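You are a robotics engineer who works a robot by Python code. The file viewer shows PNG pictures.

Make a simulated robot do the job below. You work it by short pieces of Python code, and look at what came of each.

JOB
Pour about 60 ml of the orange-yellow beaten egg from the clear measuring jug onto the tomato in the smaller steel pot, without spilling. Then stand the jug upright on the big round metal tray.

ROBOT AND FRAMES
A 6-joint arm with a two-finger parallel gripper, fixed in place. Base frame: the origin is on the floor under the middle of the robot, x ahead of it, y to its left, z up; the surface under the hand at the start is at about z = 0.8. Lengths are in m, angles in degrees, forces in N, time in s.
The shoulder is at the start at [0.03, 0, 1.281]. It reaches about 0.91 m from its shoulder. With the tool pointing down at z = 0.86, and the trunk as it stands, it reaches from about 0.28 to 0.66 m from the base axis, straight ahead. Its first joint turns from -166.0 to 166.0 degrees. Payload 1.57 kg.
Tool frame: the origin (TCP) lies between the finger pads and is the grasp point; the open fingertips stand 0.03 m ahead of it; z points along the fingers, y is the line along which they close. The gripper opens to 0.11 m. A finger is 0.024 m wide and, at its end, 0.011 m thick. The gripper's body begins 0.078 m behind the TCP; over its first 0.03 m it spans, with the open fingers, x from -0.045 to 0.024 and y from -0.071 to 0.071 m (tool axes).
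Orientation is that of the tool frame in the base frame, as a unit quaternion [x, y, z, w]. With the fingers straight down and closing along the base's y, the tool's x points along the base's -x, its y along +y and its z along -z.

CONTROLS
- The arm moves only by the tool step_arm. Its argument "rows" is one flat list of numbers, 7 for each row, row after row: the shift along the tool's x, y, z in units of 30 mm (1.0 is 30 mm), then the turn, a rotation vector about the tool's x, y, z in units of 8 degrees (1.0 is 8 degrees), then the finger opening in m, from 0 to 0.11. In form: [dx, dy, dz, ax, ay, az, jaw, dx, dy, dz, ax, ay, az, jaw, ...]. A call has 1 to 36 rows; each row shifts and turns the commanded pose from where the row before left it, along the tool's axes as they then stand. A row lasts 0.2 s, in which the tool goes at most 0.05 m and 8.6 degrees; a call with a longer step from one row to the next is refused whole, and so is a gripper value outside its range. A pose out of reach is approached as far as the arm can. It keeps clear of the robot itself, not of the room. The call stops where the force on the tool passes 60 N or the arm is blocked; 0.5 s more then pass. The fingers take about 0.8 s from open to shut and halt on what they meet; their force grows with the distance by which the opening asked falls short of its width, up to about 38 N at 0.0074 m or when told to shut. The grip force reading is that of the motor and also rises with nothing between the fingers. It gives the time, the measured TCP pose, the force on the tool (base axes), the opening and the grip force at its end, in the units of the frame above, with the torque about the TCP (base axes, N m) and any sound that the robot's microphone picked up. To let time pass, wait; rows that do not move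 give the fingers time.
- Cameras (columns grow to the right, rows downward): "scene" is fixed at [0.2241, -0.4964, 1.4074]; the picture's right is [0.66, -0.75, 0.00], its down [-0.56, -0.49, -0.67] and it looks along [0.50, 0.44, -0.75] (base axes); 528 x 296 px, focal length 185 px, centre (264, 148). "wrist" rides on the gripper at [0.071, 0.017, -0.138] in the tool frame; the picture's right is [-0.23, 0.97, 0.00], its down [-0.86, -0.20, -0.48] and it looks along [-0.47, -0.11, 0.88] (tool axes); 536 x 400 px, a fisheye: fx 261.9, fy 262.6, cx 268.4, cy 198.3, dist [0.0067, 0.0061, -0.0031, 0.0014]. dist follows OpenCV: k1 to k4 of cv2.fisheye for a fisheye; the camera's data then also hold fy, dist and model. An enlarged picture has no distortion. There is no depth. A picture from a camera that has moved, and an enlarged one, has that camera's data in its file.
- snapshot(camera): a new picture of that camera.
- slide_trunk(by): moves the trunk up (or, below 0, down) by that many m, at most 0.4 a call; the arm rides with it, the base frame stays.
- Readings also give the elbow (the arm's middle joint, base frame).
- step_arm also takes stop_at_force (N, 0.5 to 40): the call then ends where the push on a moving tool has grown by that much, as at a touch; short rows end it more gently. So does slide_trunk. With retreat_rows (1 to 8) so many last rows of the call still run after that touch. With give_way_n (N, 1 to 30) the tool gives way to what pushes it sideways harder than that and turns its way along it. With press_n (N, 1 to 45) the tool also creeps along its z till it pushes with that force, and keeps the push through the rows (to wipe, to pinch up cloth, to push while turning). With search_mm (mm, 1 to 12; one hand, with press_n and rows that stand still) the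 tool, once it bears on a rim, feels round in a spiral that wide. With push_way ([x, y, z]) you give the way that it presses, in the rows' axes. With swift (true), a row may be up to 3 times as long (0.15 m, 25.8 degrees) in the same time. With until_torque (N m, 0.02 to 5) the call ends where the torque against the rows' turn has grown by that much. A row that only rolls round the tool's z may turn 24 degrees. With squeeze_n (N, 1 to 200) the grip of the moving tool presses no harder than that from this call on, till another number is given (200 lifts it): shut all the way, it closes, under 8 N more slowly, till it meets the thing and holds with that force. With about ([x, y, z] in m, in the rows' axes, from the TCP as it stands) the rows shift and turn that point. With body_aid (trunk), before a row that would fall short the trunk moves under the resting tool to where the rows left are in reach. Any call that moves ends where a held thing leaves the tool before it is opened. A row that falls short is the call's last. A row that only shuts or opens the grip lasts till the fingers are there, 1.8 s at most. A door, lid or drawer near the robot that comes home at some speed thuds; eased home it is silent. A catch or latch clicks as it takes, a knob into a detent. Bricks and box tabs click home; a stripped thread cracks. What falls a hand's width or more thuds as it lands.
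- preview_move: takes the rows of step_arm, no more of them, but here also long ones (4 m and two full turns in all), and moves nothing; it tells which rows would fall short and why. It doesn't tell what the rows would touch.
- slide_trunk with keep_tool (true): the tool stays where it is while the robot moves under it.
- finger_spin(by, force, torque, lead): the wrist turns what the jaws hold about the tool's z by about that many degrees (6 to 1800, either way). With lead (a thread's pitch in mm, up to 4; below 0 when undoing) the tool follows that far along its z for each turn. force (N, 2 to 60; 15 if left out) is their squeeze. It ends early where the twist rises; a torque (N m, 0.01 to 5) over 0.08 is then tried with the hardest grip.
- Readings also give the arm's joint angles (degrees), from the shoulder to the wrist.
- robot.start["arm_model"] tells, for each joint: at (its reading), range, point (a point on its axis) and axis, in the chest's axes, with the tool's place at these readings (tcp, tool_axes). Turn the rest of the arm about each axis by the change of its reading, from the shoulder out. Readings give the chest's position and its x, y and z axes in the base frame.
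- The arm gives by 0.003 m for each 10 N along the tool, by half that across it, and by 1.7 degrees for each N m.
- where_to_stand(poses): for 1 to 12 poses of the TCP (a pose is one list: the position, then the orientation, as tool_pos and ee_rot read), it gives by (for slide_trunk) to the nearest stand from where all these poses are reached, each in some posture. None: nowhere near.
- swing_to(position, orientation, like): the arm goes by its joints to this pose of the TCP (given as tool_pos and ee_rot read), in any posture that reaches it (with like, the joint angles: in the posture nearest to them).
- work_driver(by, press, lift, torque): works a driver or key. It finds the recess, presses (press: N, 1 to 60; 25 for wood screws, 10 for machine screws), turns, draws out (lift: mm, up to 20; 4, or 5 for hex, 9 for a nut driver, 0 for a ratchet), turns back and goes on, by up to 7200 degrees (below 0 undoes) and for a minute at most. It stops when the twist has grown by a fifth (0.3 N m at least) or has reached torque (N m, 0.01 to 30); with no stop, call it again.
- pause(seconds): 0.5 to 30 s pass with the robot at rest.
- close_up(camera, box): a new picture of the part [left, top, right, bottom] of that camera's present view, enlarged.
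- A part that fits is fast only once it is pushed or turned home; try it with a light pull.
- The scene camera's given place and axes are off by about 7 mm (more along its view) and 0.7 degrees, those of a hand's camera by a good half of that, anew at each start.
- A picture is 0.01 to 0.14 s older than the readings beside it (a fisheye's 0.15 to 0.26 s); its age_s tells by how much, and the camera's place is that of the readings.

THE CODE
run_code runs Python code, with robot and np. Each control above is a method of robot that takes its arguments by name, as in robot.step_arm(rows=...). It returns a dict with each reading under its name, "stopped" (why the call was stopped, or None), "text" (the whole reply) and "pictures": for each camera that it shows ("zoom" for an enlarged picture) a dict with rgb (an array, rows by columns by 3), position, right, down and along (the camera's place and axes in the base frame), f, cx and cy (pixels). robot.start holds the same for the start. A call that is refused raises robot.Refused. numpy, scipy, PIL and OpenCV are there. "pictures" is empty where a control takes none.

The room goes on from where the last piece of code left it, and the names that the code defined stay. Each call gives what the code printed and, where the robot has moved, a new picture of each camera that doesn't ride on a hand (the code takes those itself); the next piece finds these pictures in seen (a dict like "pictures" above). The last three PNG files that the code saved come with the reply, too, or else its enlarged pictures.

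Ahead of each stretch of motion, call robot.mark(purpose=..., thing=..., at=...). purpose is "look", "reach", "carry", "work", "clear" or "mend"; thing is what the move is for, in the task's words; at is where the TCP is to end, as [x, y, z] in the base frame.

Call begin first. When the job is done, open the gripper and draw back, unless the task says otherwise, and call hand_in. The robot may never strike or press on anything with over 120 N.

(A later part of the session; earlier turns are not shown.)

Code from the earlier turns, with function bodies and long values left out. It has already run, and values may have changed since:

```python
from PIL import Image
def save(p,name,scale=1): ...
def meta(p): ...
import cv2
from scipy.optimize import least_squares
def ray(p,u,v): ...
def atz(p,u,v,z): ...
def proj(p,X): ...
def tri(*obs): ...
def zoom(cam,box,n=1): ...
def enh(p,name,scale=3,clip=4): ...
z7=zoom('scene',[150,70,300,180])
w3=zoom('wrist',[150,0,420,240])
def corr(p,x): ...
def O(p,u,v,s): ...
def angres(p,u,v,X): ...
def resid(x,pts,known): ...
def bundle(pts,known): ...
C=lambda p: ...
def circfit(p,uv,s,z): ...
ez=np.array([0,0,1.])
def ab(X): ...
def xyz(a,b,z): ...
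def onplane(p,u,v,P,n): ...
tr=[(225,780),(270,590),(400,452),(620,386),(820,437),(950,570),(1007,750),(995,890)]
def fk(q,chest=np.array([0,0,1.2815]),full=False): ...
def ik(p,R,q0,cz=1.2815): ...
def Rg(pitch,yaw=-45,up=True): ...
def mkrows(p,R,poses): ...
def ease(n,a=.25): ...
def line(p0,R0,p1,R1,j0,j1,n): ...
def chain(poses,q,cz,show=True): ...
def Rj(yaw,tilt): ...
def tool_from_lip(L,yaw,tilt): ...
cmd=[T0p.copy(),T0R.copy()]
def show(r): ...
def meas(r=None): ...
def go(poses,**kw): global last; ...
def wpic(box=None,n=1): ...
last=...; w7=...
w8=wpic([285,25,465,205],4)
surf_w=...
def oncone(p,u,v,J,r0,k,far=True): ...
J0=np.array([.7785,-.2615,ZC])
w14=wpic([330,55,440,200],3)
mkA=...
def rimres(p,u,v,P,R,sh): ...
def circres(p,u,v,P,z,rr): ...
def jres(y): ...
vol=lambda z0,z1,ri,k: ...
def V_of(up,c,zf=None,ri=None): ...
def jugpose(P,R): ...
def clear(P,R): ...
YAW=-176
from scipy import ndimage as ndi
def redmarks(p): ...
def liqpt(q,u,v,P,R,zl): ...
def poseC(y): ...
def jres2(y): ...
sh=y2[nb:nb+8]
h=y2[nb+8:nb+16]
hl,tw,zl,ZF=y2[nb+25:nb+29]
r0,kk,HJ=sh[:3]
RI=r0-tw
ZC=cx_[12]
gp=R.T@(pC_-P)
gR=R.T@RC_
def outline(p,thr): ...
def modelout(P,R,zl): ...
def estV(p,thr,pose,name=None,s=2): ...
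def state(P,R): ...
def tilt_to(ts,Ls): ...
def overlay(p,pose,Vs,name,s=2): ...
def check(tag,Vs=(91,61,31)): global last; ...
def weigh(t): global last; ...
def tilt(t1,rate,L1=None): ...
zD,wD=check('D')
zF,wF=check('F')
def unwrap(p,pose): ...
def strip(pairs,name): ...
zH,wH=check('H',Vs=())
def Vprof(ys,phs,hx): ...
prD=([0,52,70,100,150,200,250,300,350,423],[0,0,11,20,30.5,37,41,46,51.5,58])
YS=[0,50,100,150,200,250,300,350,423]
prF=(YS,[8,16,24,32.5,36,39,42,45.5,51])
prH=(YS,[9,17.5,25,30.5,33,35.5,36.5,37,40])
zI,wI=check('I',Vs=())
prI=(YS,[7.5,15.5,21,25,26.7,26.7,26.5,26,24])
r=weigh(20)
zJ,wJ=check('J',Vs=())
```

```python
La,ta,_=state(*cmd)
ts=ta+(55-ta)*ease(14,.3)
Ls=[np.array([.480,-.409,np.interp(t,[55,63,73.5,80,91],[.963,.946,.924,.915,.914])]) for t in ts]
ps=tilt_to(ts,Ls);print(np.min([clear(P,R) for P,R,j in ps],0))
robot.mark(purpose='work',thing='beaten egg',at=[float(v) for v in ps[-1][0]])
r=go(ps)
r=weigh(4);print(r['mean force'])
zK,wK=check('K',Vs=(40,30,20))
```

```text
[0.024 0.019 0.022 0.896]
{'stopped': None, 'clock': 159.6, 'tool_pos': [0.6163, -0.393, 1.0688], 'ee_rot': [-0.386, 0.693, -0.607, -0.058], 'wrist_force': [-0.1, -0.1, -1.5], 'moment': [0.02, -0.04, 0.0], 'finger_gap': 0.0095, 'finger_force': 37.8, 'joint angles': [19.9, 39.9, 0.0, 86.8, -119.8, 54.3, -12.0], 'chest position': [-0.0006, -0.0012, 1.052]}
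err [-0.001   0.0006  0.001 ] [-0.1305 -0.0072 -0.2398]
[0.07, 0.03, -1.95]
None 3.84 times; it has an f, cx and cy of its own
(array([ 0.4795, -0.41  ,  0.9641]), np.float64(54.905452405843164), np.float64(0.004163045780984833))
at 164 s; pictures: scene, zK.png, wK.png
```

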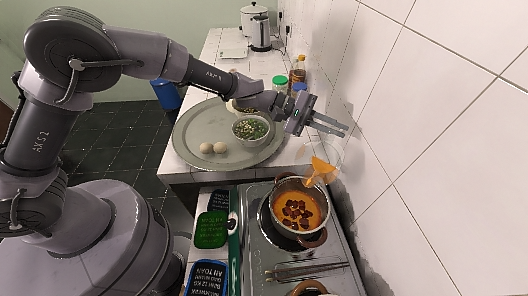

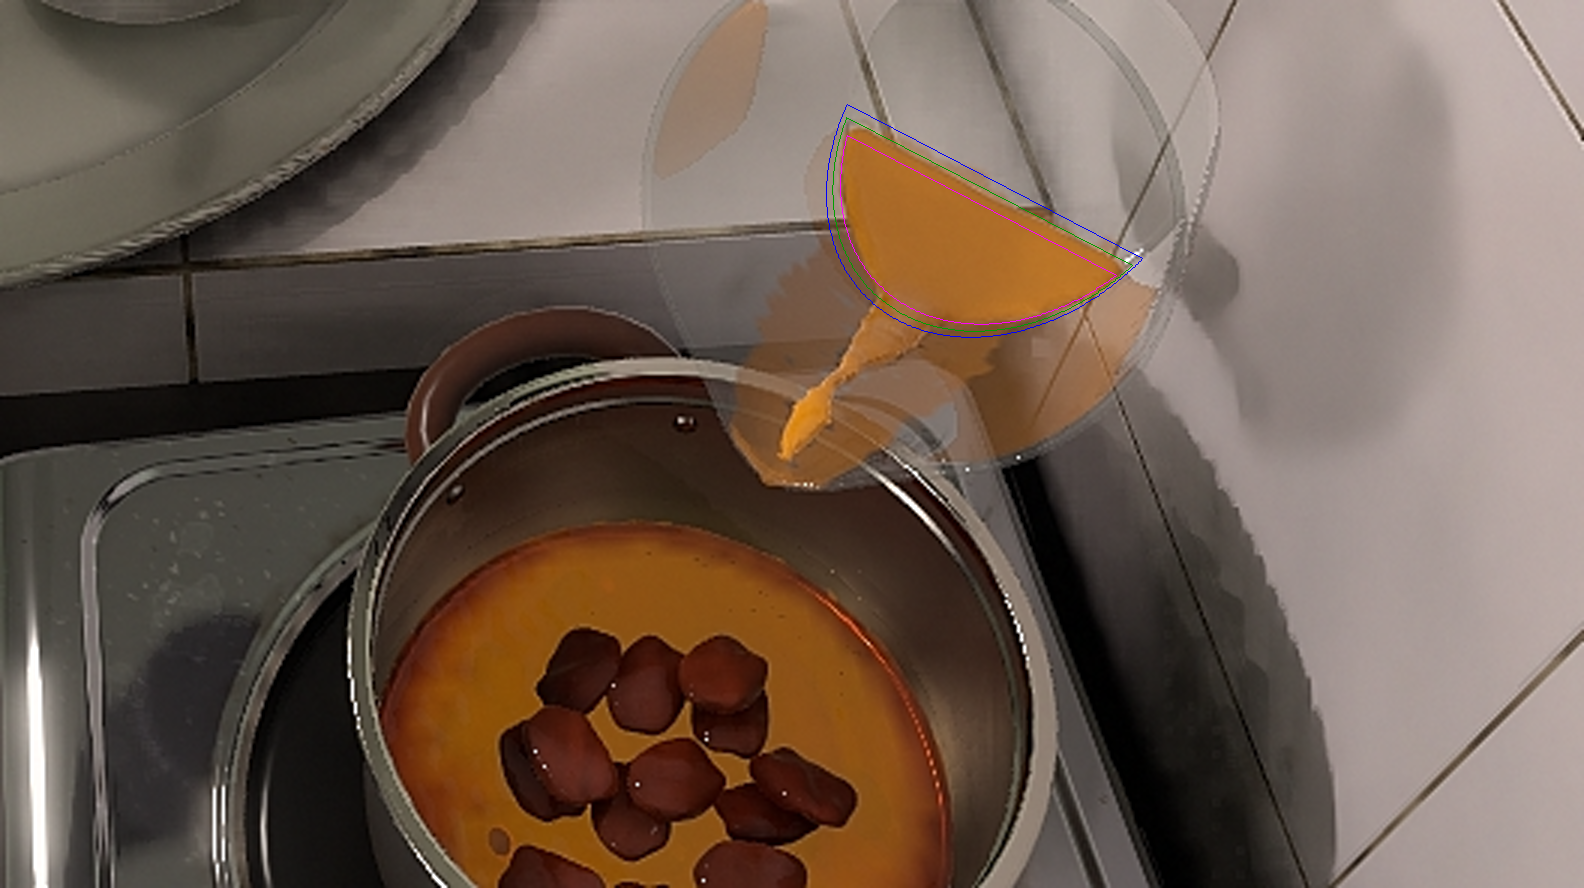

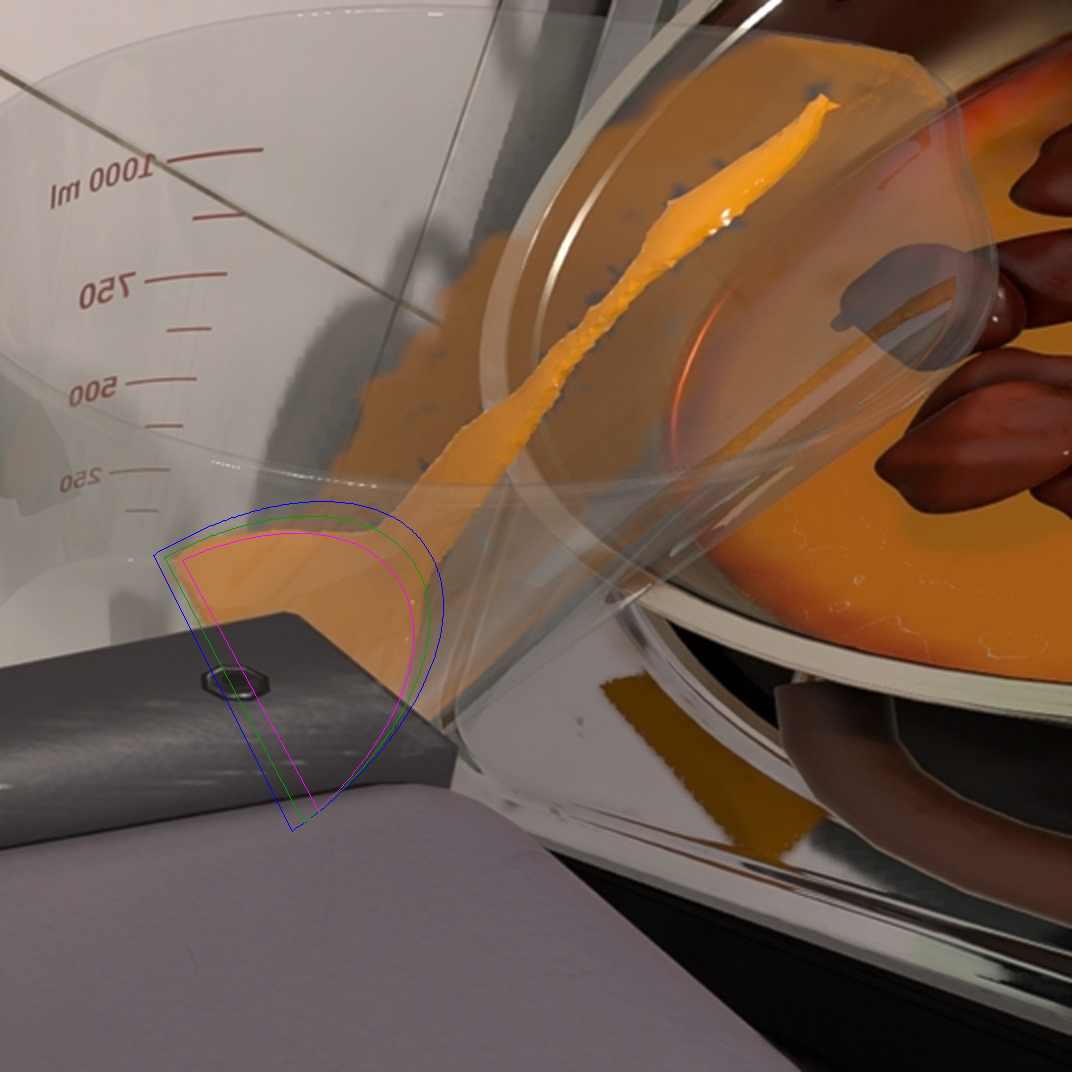

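```python
pj,rj=jugpose(*cmd);print(pj)
ctr=circfit(w3,tr,2.5,ZC+.003)[0];print('tray',ctr)
print('stain',tri((C(z7),690/3,412/3),(C(w3),805/2.5,760/2.5)), 'paddle',atz(C(w3),768/2.5,1000/2.5,ZC+.01))
JT=np.array([.555,.125,.825]);YF=-120
from scipy.interpolate import PchipInterpolator as PC
u=[0,.15,.35,.55,.75,.88,1]
W=np.array([[*pj,YAW,55],[.552,-.35,.95,-168,30],[.56,-.21,.948,-152,5],[.56,-.055,.94,-136,0],[.557,.085,.922,-124,0],[.555,.122,.875,-120.5,0],[*JT,YF,0]])
sp=PC(u,W);path3=[]
for s in ease(34,.22):
    v=sp(min(s,1));R=Rj(v[3],v[4]);path3.append((v[:3]+R@gp,R@gR,0.))
for P,R,j in path3[::2]: print(clear(P,R),np.round(jugpose(P,R)[0],3))
q=chain(path3[::3],last['joint angles'],1.052)
rows=np.array(mkrows(*cmd,path3)).reshape(-1,7);print(np.linalg.norm(rows[:,:3],axis=1).max()*.03,np.linalg.norm(rows[:,3:6],axis=1).max()*8)
print(robot.preview_move(rows=mkrows(*cmd,path3))['text'])
```

```text
[ 0.6398 -0.3978  0.9369]
tray [0.6095 0.0601 0.2101]
stain (array([0.5809, 0.1648, 0.8079]), [0.0032, 0.0032]) paddle [0.7051 0.1309 0.8081]
[0.026 0.03  0.022 0.897] [ 0.638 -0.397  0.937]
[0.04  0.026 0.019 0.901] [ 0.62  -0.394  0.94 ]
[0.068 0.016 0.028 0.91 ] [ 0.588 -0.383  0.945]
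[0.104 0.028 0.04  0.922] [ 0.556 -0.361  0.949]
[0.125 0.037 0.049 0.931] [ 0.553 -0.324  0.95 ]
[0.157 0.055 0.057 0.939] [ 0.557 -0.269  0.949]
[0.199 0.096 0.078 0.944] [ 0.56  -0.21   0.948]
[0.237 0.145 0.118 0.944] [ 0.56  -0.153  0.946]
[0.278 0.198 0.168 0.942] [ 0.56  -0.093  0.943]
[0.319 0.252 0.219 0.939] [ 0.56  -0.036  0.939]
[0.362 0.308 0.275 0.933] [0.559 0.024 0.933]
[0.398 0.356 0.321 0.925] [0.557 0.074 0.925]
[0.421 0.384 0.349 0.908] [0.556 0.105 0.908]
[0.434 0.399 0.364 0.876] [0.555 0.122 0.876]
[0.435 0.399 0.364 0.852] [0.555 0.124 0.852]
[0.436 0.396 0.364 0.835] [0.555 0.125 0.835]
[0.436 0.394 0.362 0.826] [0.555 0.125 0.826]
0 [  20.   40.    0.   88. -120.   54.  -12.] 0.0 [0.158 0.712 1.068]
1 [  20.   36.    0.   91. -117.   53.  -20.] 0.0 [0.153 0.694 1.075]
2 [  17.   31.    0.   97. -110.   53.  -38.] 0.0 [0.163 0.657 1.08 ]
3 [   8.   33.    0.   93. -103.   59.  -62.] 0.0 [0.242 0.625 1.067]
4 [  -3.   34.    0.   93. -101.   65.  -75.] 0.0 [0.331 0.563 1.05 ]
5 [ -14.   33.    0.   97. -102.   68.  -76.] 0.0 [0.402 0.488 1.04 ]
6 [ -24.   33.    0.   99. -102.   70.  -76.] 0.0 [0.465 0.412 1.032]
7 [ -33.   35.    0.   97. -102.   71.  -76.] 0.0 [0.523 0.338 1.024]
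8 [ -39.   39.    0.   95. -103.   72.  -74.] 0.0 [0.557 0.291 1.001]
9 [ -41.   44.    0.   95. -105.   71.  -68.] 0.0 [0.569 0.274 0.957]
10 [ -41.   47.    0.   95. -107.   71.  -64.] 0.0 [0.57  0.272 0.929]
11 [ -41.   48.    0.   95. -108.   70.  -63.] 0.0 [0.57  0.272 0.919]
0.03775978132531125 6.470065150936079
every row is in reach
at 167 s; pictures: scene
```

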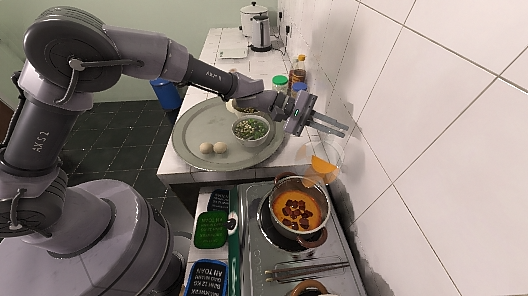

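```python
zL,wL=check('L',Vs=(40,30,20))
W=np.array([[*pj,YAW,55],[.603,-.335,.952,-166,32],[.582,-.205,.95,-151,6],[.567,-.055,.94,-136,0],[.557,.085,.922,-124,0],[.555,.122,.875,-120.5,0],[*JT,YF,0]])
sp=PC(u,W);path3=[]
for s in ease(32,.22):
    v=sp(min(s,1));R=Rj(v[3],v[4]);path3.append((v[:3]+R@gp,R@gR,0.))
cl=np.min([clear(P,R) for P,R,j in path3],0);print(cl)
assert cl[0]>.02 and cl[1]>.02
robot.mark(purpose='carry',thing='clear measuring jug',at=[float(v) for v in path3[-1][0]-.022*ez])
r=go(path3)
wM=wpic([330,55,440,200],2);print(redmarks(wM),redmarks(w14))
wN=wpic();save(wN,'wN.png',2)
zN=zoom('scene',[160,70,280,170],2);save(zN,'zN.png',3)
Image.open('zL.png').save('zL2.png')
print(jugpose(*meas()))
```

```text
None 3.84 times; it has an f, cx and cy of its own
(array([ 0.4795, -0.41  ,  0.9641]), np.float64(54.905452405843164), np.float64(0.004163045780984833))
[0.026 0.031 0.023 0.825]
{'stopped': None, 'clock': 173.9, 'tool_pos': [0.5971, 0.2098, 0.9177], 'ee_rot': [0.814, -0.21, 0.517, 0.16], 'wrist_force': [0.0, -0.1, -2.0], 'moment': [0.18, -0.09, -0.01], 'finger_gap': 0.0095, 'finger_force': 37.7, 'joint angles': [-40.7, 48.6, 0.0, 94.7, -107.6, 70.8, -63.4], 'chest position': [-0.0006, -0.0011, 1.052]}
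err [ 0.0007  0.0015 -0.001 ] [-0.3094 -0.1166 -0.076 ]
[[266.1509 107.7195]
 [269.9955 165.0405]
 [236.1393 222.0186]
 [241.5714 270.6538]
 [215.4919 317.9674]
 [218.9706 360.5368]
 [195.7439 401.8841]
 [197.2895 439.1842]] [[273.2135 110.2135]
 [276.4545 167.9864]
 [244.4984 224.4756]
 [247.7707 273.6943]
 [220.3412 321.0853]
 [222.8333 364.0093]
 [199.1513 405.1261]
 [201.5    442.5172]]
(array([0.5566, 0.124 , 0.8244]), array([[-0.5012,  0.8654, -0.002 ],
       [-0.8654, -0.5011,  0.0054],
       [ 0.0037,  0.0045,  1.    ]]))
at 174 s; pictures: scene, wN.png, zN.png, zL2.png
```

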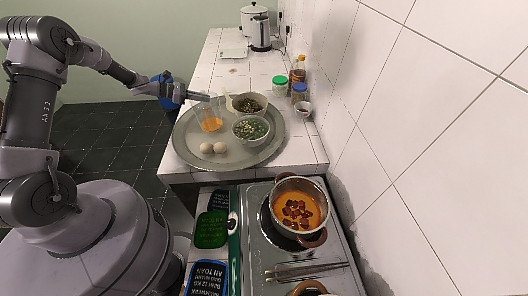

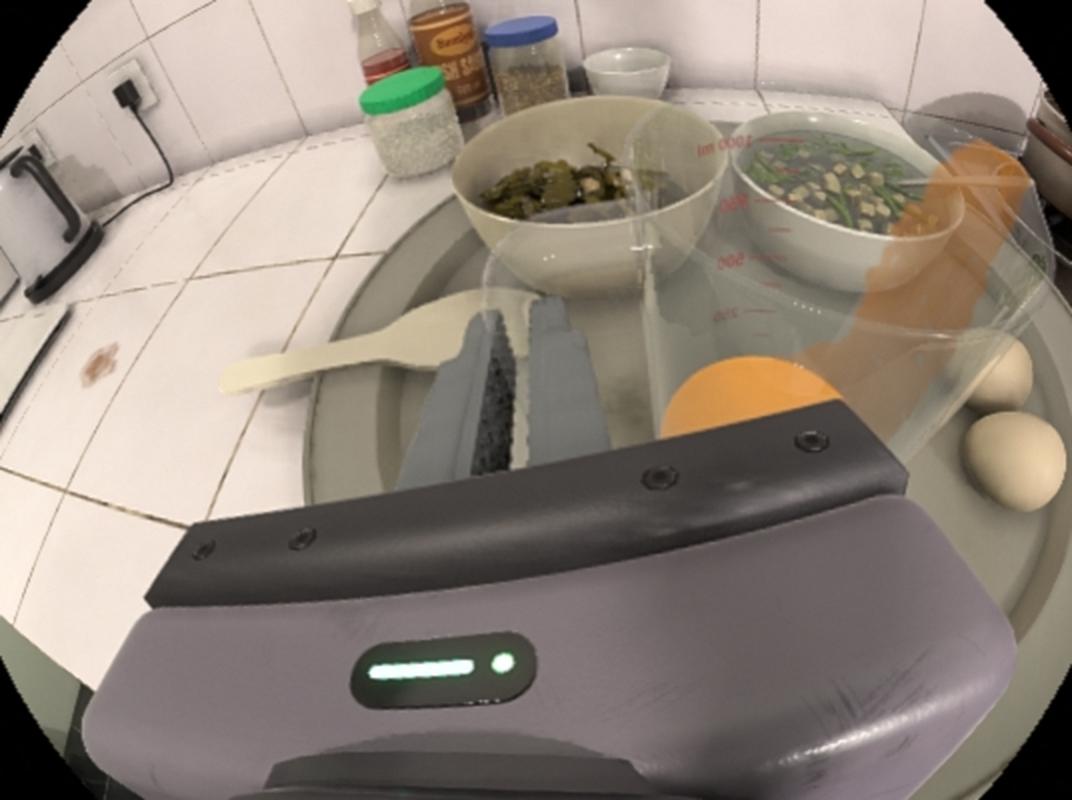

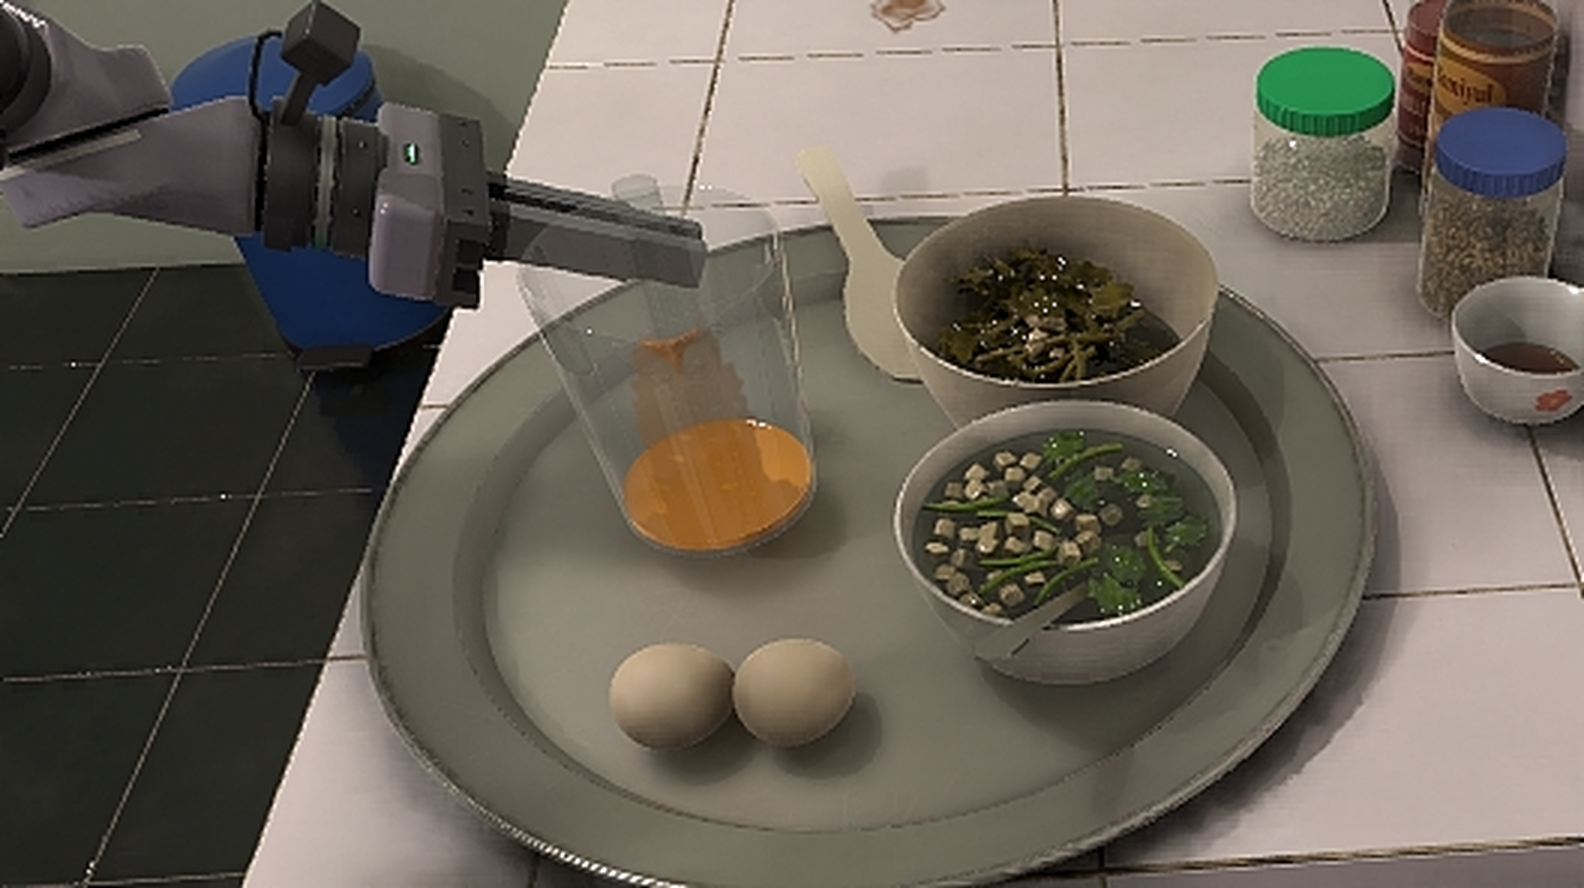

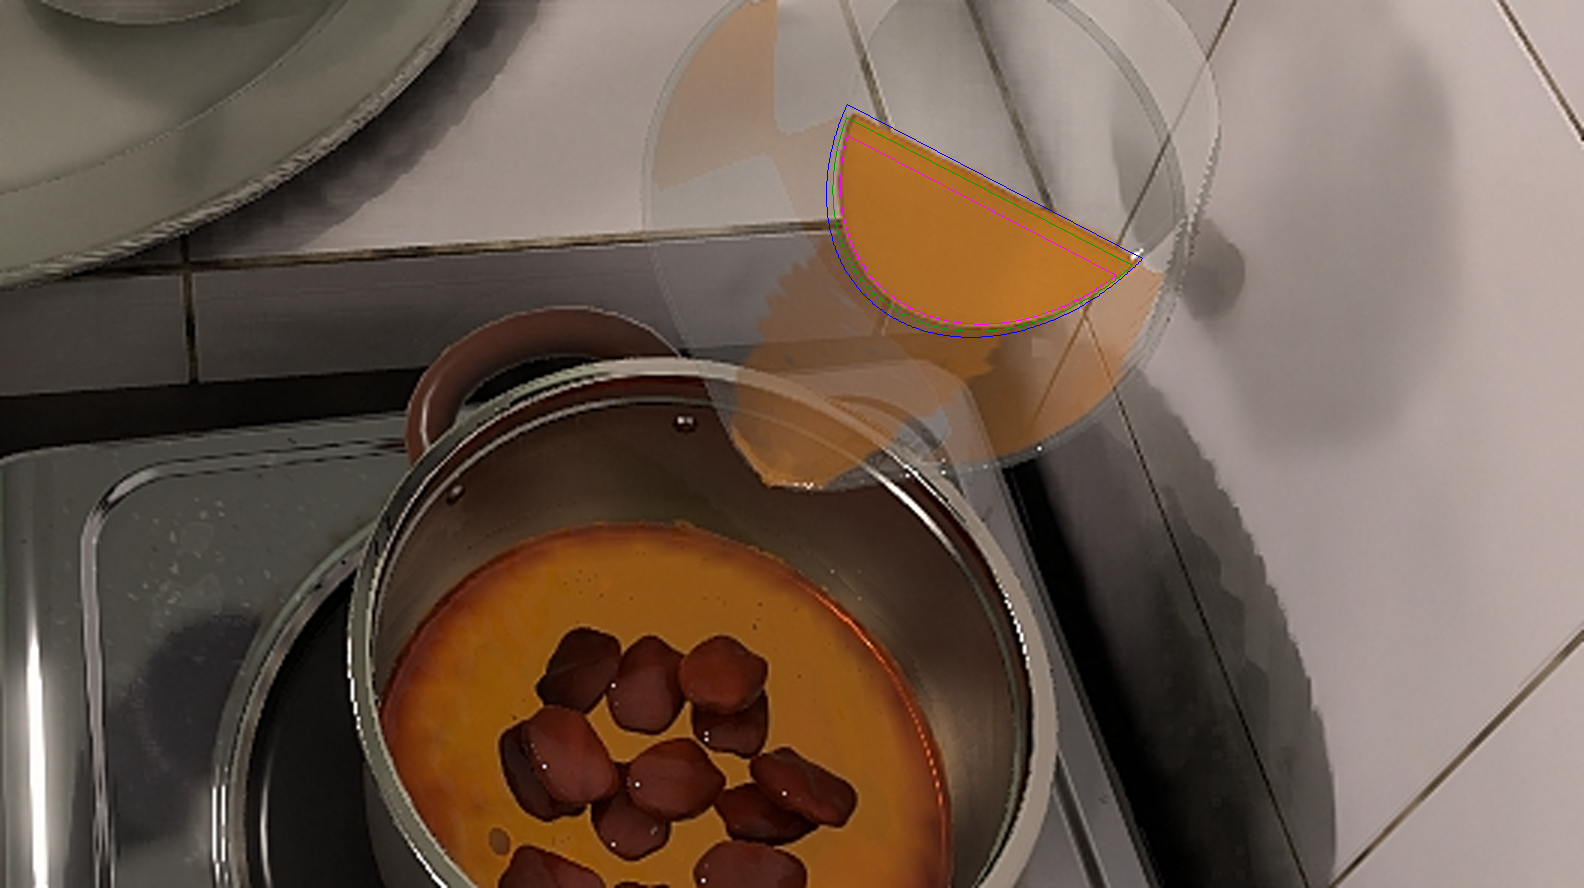

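```python
Pa,Ra=cmd[0].copy(),cmd[1].copy()
dz=np.cumsum([.004,.005,.004,.003,.002,.0015,.0015,.0015,.0015,.0015,.0015,.0015,.0015])
robot.mark(purpose='carry',thing='clear measuring jug',at=[float(v) for v in Pa-.023*ez])
r=go([(Pa-d*ez,Ra,0.) for d in dz],stop_at_force=2.0)
print(r['text']);print(jugpose(*meas()))
zO=zoom('scene',[175,85,245,145],1);save(zO,'zO.png',3)
```

```text
{'stopped': "stopped in row 10: the force on the tool changed by as much as was asked; the commanded pose now lies on the row's line, as far along as the tool got", 'clock': 176.4, 'tool_pos': [0.5974, 0.2082, 0.8972], 'ee_rot': [0.815, -0.21, 0.516, 0.16], 'wrist_force': [0.7, -0.6, -1.2], 'moment': [0.15, -0.06, 0.01], 'finger_gap': 0.0095, 'finger_force': 37.5, 'joint angles': [-40.7, 51.2, 0.0, 94.2, -108.8, 70.7, -60.9], 'chest position': [-0.0006, -0.0011, 1.052]}
err [-0.0003  0.0028  0.0085] [-0.267   0.0359 -0.0699]
clock: 176.4
tool_pos: [0.5974, 0.2082, 0.8972]
ee_rot: [0.815, -0.21, 0.516, 0.16]
wrist_force: [0.7, -0.6, -1.2]
moment: [0.15, -0.06, 0.01]
finger_gap: 0.0095
finger_force: 37.5
joint angles: [-40.7, 51.2, 0.0, 94.2, -108.8, 70.7, -60.9]
elbow: [0.2491, 0.1878, 1.2368]
joints allow a turn about the tool's z of: [230.0, -110.0]
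trunk travel left (down, up): [-0.045, 0.545]
chest position: [-0.0006, -0.0011, 1.052]
chest axes: [[1.0, 0.0, -0.0001], [0.0, 1.0, 0.0], [0.0001, 0.0, 1.0]]
stopped in row 10: the force on the tool changed by as much as was asked; the commanded pose now lies on the row's line, as far along as the tool got
(array([0.5567, 0.1224, 0.8039]), array([[-0.5011,  0.8654,  0.0006],
       [-0.8654, -0.5011,  0.0047],
       [ 0.0043,  0.0018,  1.    ]]))
at 176 s; pictures: scene, zO.png
```

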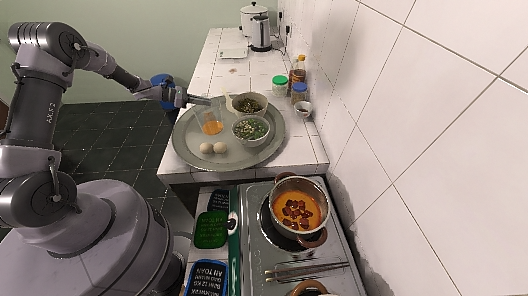

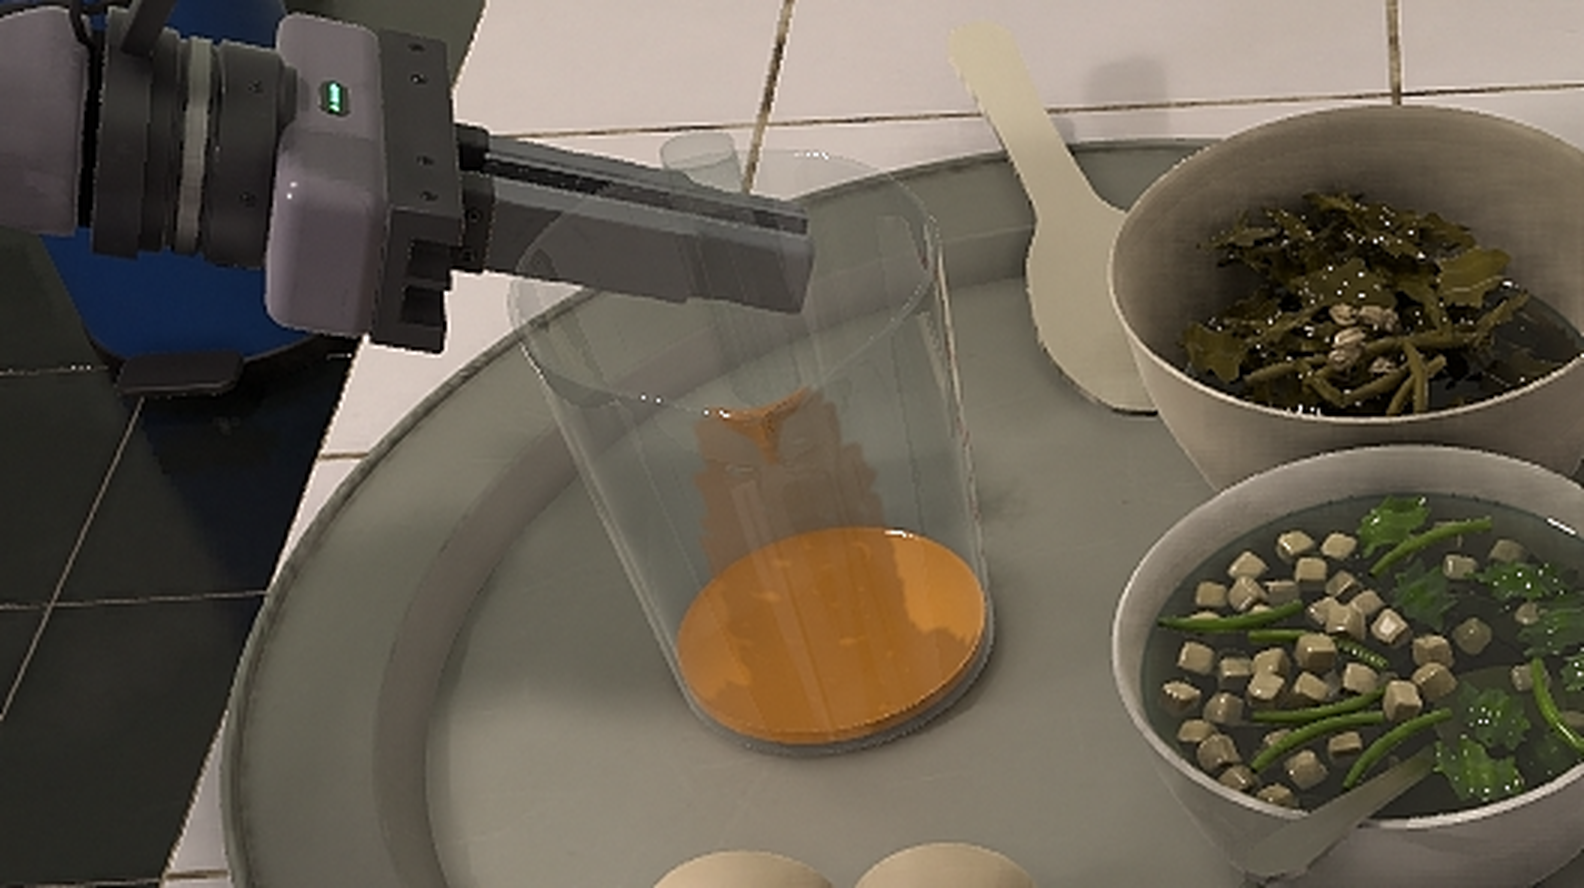

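```python
cmd[0]=meas()[0].copy()
Pa=cmd[0]-.0015*ez;Ra=cmd[1].copy()
Pe=Pa-.10*Ra[:,2]+.05*ez
robot.mark(purpose='carry',thing='clear measuring jug',at=[float(v) for v in Pa])
r=go([(Pa,Ra,0.)])
robot.mark(purpose='clear',thing='clear measuring jug',at=[float(v) for v in Pe])
r=go([(Pa,Ra,.028)])
assert r['finger_gap']>.024 and np.linalg.norm(r['moment'])<.08
ps=[(Pa-.10*Ra[:,2]*s+.05*ez*max(0,(s-.5)/.5)**2,Ra,.028) for s in ease(10,.3)]
print(chain(ps[-1:],last['joint angles'],1.052))
r=go(ps)
zP=zoom('scene',[175,90,245,145],2);save(zP,'zP.png',3)
zQ=zoom('scene',[230,120,370,260],2);save(zQ,'zQ.png',3)
wP=wpic([270,50,460,250],2);save(wP,'wP.png',2.5)
```

```text
{'stopped': None, 'clock': 176.8, 'tool_pos': [0.5959, 0.2094, 0.8959], 'ee_rot': [0.815, -0.21, 0.516, 0.161], 'wrist_force': [0.1, -0.7, 0.4], 'moment': [0.06, 0.06, -0.03], 'finger_gap': 0.0095, 'finger_force': 38.1, 'joint angles': [-40.7, 51.3, 0.0, 94.3, -108.8, 70.7, -61.0], 'chest position': [-0.0008, -0.0011, 1.0521]}
err [-0.0002 -0.0019  0.0002] [-0.3604  0.0601 -0.129 ]
{'stopped': None, 'clock': 177.6, 'tool_pos': [0.5969, 0.2106, 0.8953], 'ee_rot': [0.815, -0.211, 0.515, 0.163], 'wrist_force': [-0.2, 0.4, -0.6], 'moment': [0.0, -0.01, 0.01], 'finger_gap': 0.0283, 'finger_force': 0.1, 'joint angles': [-40.7, 51.4, 0.0, 94.2, -108.8, 70.7, -60.9], 'chest position': [-0.0007, -0.0011, 1.052]}
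err [ 0.0013 -0.0021 -0.0004] [-0.464   0.1837 -0.3586]
0 [ -51.   38.    0.  100. -101.   79.  -71.] 0.0 [0.548 0.187 0.988]
[ -50.8712   37.8572    0.      100.2488 -100.5737   79.1069  -70.9443]
{'stopped': None, 'clock': 180.0, 'tool_pos': [0.5193, 0.2565, 0.9856], 'ee_rot': [0.815, -0.21, 0.515, 0.161], 'wrist_force': [0.5, 0.0, -0.1], 'moment': [0.01, 0.02, 0.01], 'finger_gap': 0.0283, 'finger_force': 0.1, 'joint angles': [-51.0, 38.3, 0.0, 99.7, -100.4, 79.5, -71.5], 'chest position': [-0.0007, -0.001, 1.052]}
err [ 0.0001 -0.0011 -0.0019] [-0.3364  0.1535 -0.1471]
at 180 s; pictures: scene, zP.png, zQ.png, wP.png
```

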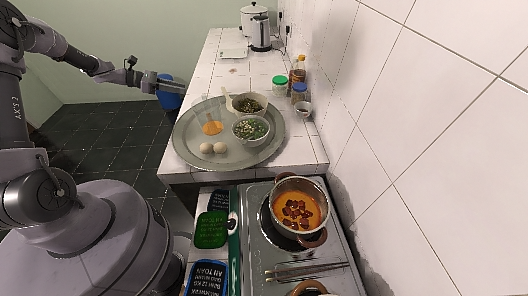

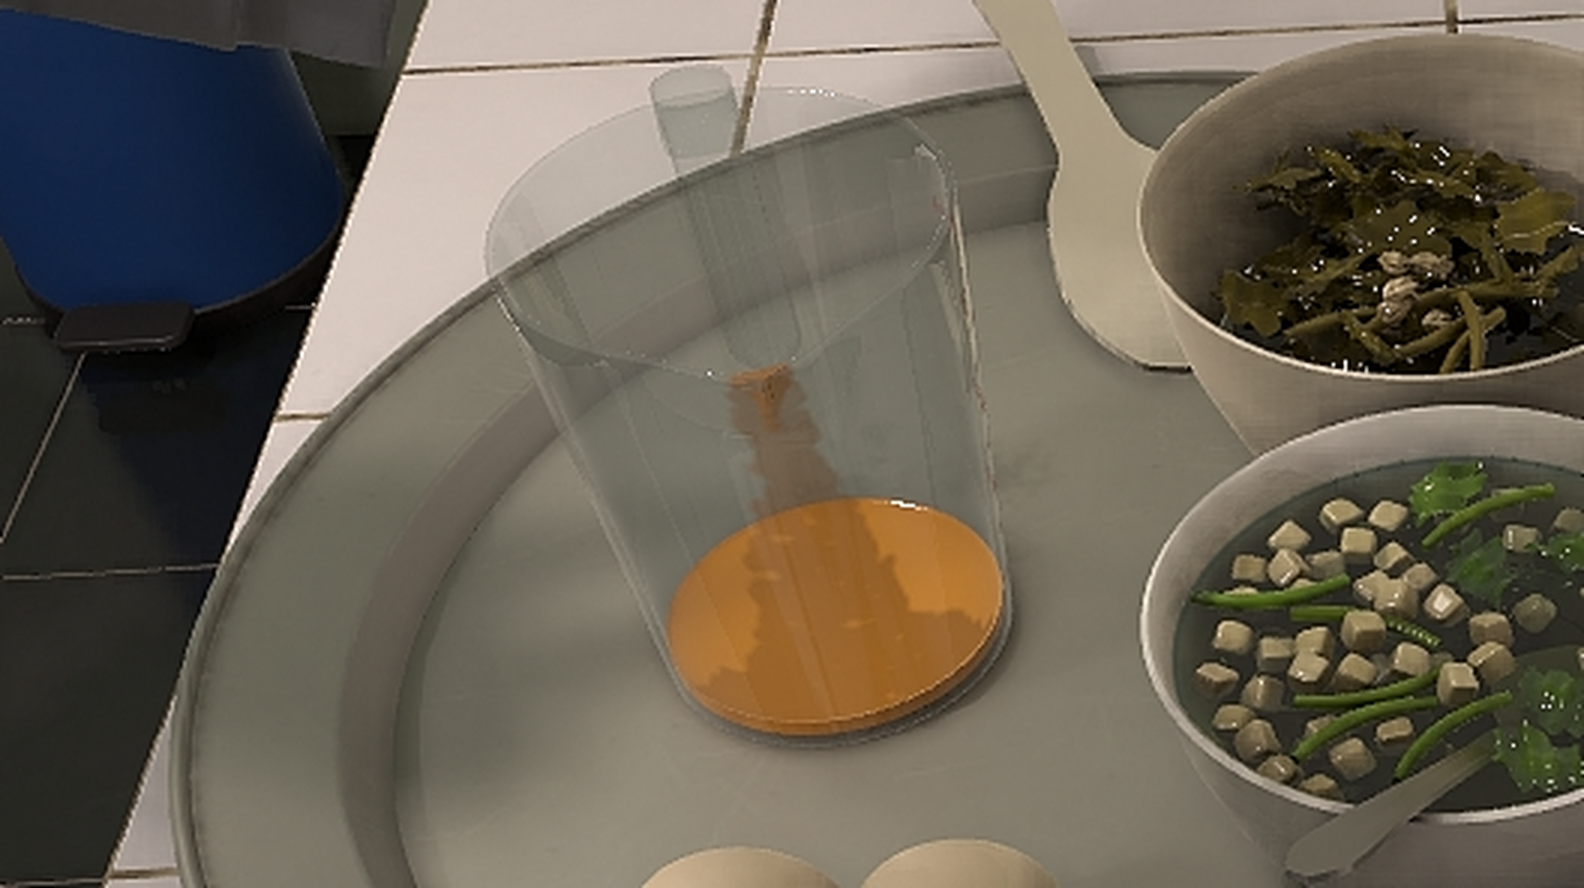

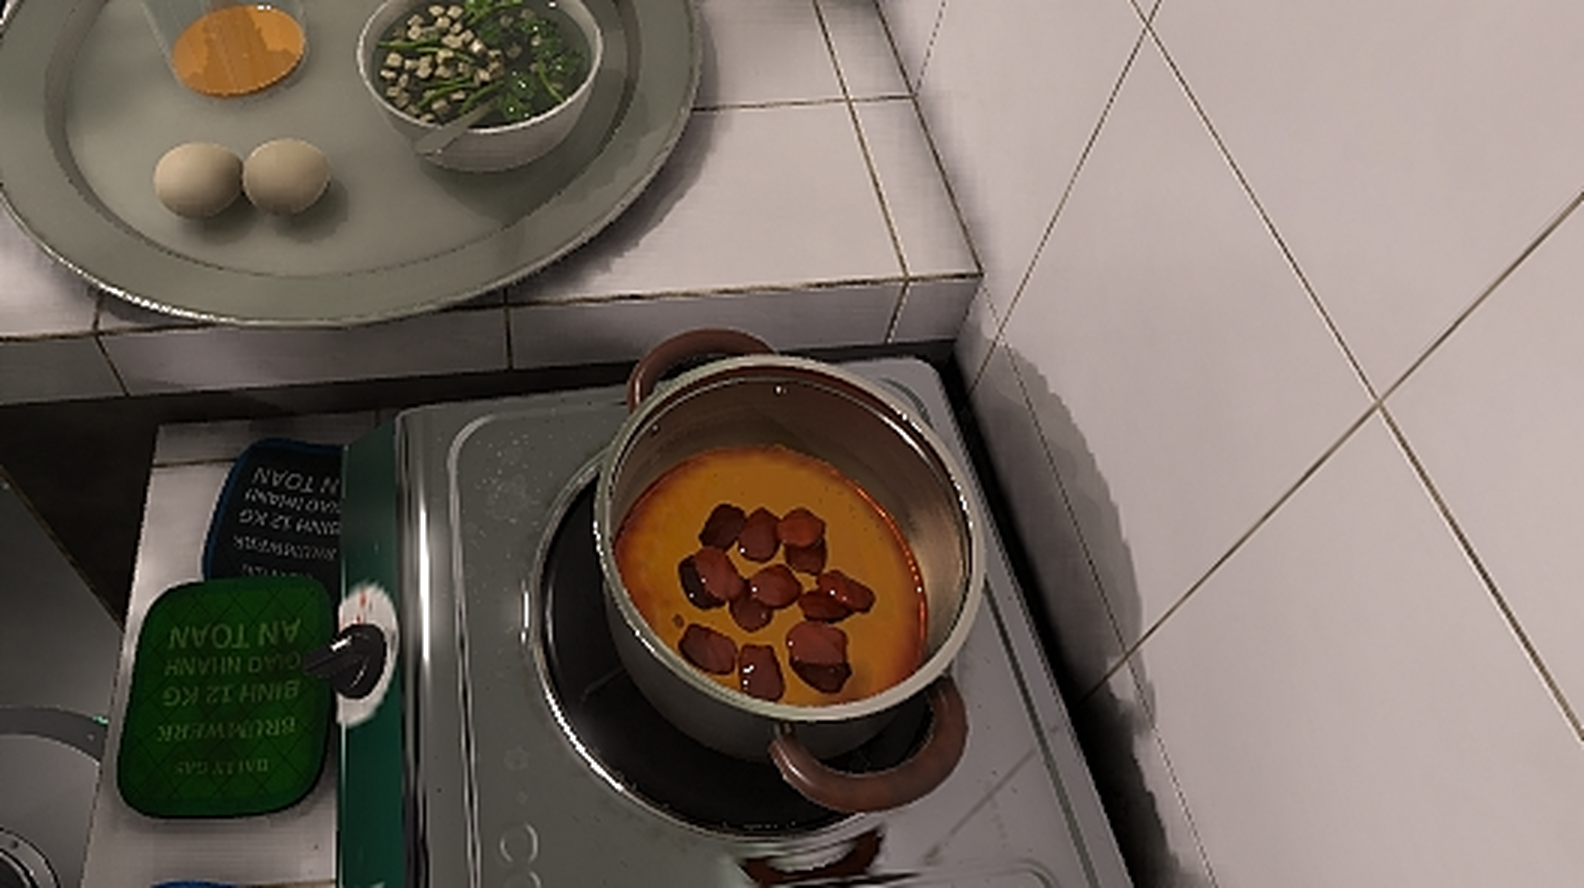

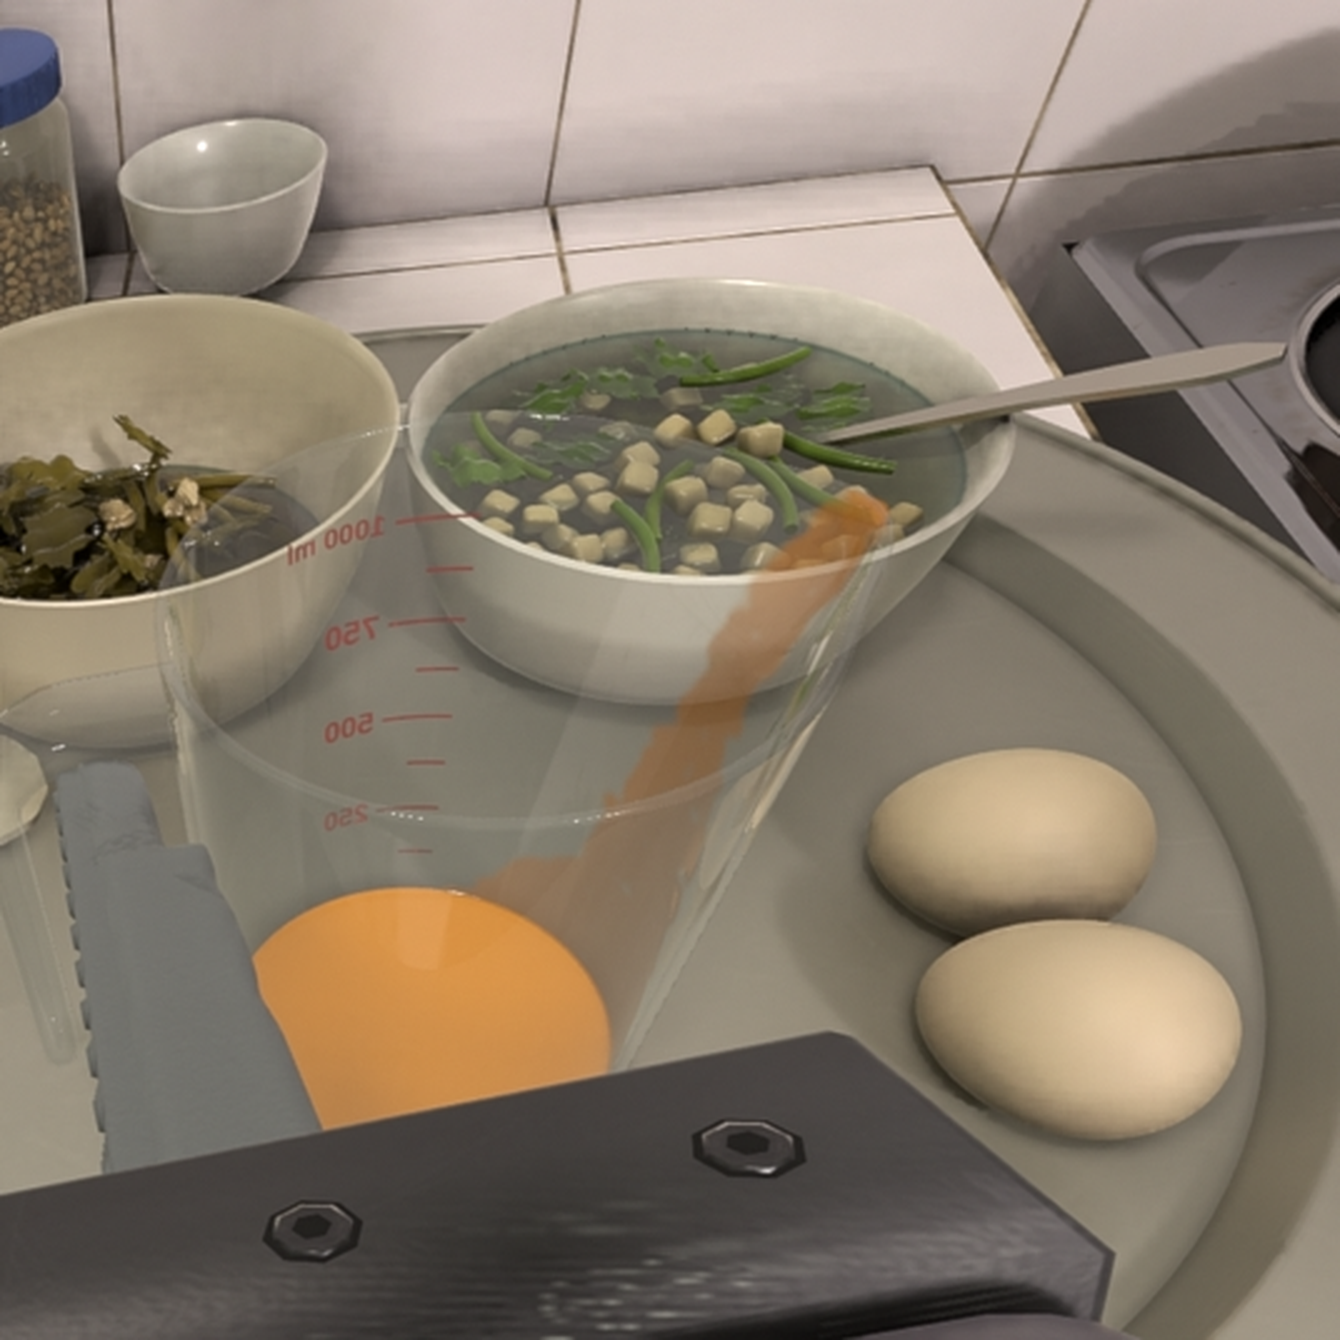

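```python
def level(p,s,rr,ll,surfpts,P0,yaw0):
    q=C(p)
    def f(v):
        R=Rj(v[3],0);o=[]
        for i in range(8):
            for uv,ph in ((rr[i],sh[5]),(ll[i],sh[6+(i%2)])):
                r_=r0+kk*h[i];o.append(angres(q,uv[0]/s,uv[1]/s,v[:3]+R@np.array([r_*np.cos(ph),r_*np.sin(ph),h[i]]))/.002)
        o.append([circres(q,a/s,b/s,v[:3],v[4],RI+kk*v[4])/.0005 for a,b in surfpts]);return np.concatenate(o)
    v=least_squares(f,np.r_[P0,yaw0,.012],x_scale=[.01,.01,.01,1,.01]).x;return v,vol(ZF,v[4],RI,kk)
print(level(w7,2.5,mkA[0][2],mkA[0][3],surf_w,J0,-134))
print(level(wP,2.5,[(432,851),(439,807),(445,762),(452,716),(459,668),(466,619),(473,568),(480,516)],[(398,851),(377,810),(407,763),(383,720),(416,670),(389,624),(427,570),(396,522)],[(255,953),(320,905),(400,887),(480,897),(560,942),(600,998),(611,1050)],np.array([.556,.123,.802]),-120))
```

```text
(array([   0.7782,   -0.2614,    0.7979, -134.578 ,    0.0181]), np.float64(92.02993876230371))
(array([   0.5561,    0.1218,    0.8028, -119.5209,    0.0108]), np.float64(37.8495908202021))
at 180 s; pictures: none, as the robot has not moved
```

```python
vA=level(w7,2.5,mkA[0][2],mkA[0][3],surf_w,J0,-134)[0]
vP=np.array([0.5561,0.1218,0.8028,-119.52,0.0108])
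wfull=wpic()
def jp(v,ph,z,r): return v[:3]+Rj(v[3],0)@np.array([r*np.cos(ph),r*np.sin(ph),z])
uc=proj(C(wfull),jp(vP,1.28,.04,.052))[0]
wQ=wpic([int(uc[0]-45),int(uc[1]-45),int(uc[0]+45),int(uc[1]+45)],4);save(wQ,'wQ.png',2)
def readlevel(p,v):
    q=C(p);zs=np.arange(-.005,.076,.00005);a=np.asarray(p['rgb'],'float32');pr=[]
    for ph in np.linspace(1.24,1.33,10):
        uv=(proj(q,np.array([jp(v,ph,z,r0+kk*z) for z in zs]))-.5).astype('float32')
        pr.append(np.stack([ndi.map_coordinates(a[...,c],[uv[:,1],uv[:,0]],order=3) for c in range(3)],1))
    pr=np.mean(pr,0);red=pr[:,0]-pr[:,1];m=[]
    for hh in h[:4]:
        k=np.abs(zs-hh)<.002;w=np.maximum(red[k]-(red[k].min()+.3*np.ptp(red[k])),0);m.append((zs[k]*w).sum()/w.sum())
    b=pr[:,0]-pr[:,2];k=zs<.0205;lo=np.median(b[(zs>.019)&k]);i0=np.argmin(np.gradient(ndi.gaussian_filter1d(b,4))[k]);hi=np.median(b[i0-35:i0-20]);i=np.where(b[k]>(lo+hi)/2)[0].max()
    return np.round(np.array(m)*1e3,2),round(zs[i]*1e3,2),round((m[0]-zs[i])*1e3,2)
print('before',readlevel(w7,vA),readlevel(w8,vA));print('after',readlevel(wP,vP),readlevel(wQ,vP))
for p,v in ((w7,vA),(wQ,vP)):
    d=jp(v,1.28,.015,.05)-C(p)['position'];n=Rj(v[3],0)@np.array([np.cos(1.28),np.sin(1.28),0]);print('slope',-d[2]/(d@n))
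zR=zoom('scene',[197,114,227,142],4);save(zR,'zR.png',3)
```

```text
before (array([22.88, 38.86, 54.23, 69.02]), np.float64(16.7), np.float64(6.18)) (array([22.89, 38.82, 54.24, 69.02]), np.float64(16.7), np.float64(6.19))
after (array([22.68, 38.66, 54.08, 68.87]), np.float64(8.45), np.float64(14.23)) (array([22.8 , 38.74, 54.19, 68.99]), np.float64(8.3), np.float64(14.5))
slope 0.9371878972782876
slope 1.0867992852558066
at 180 s; pictures: wQ.png, zR.png
```

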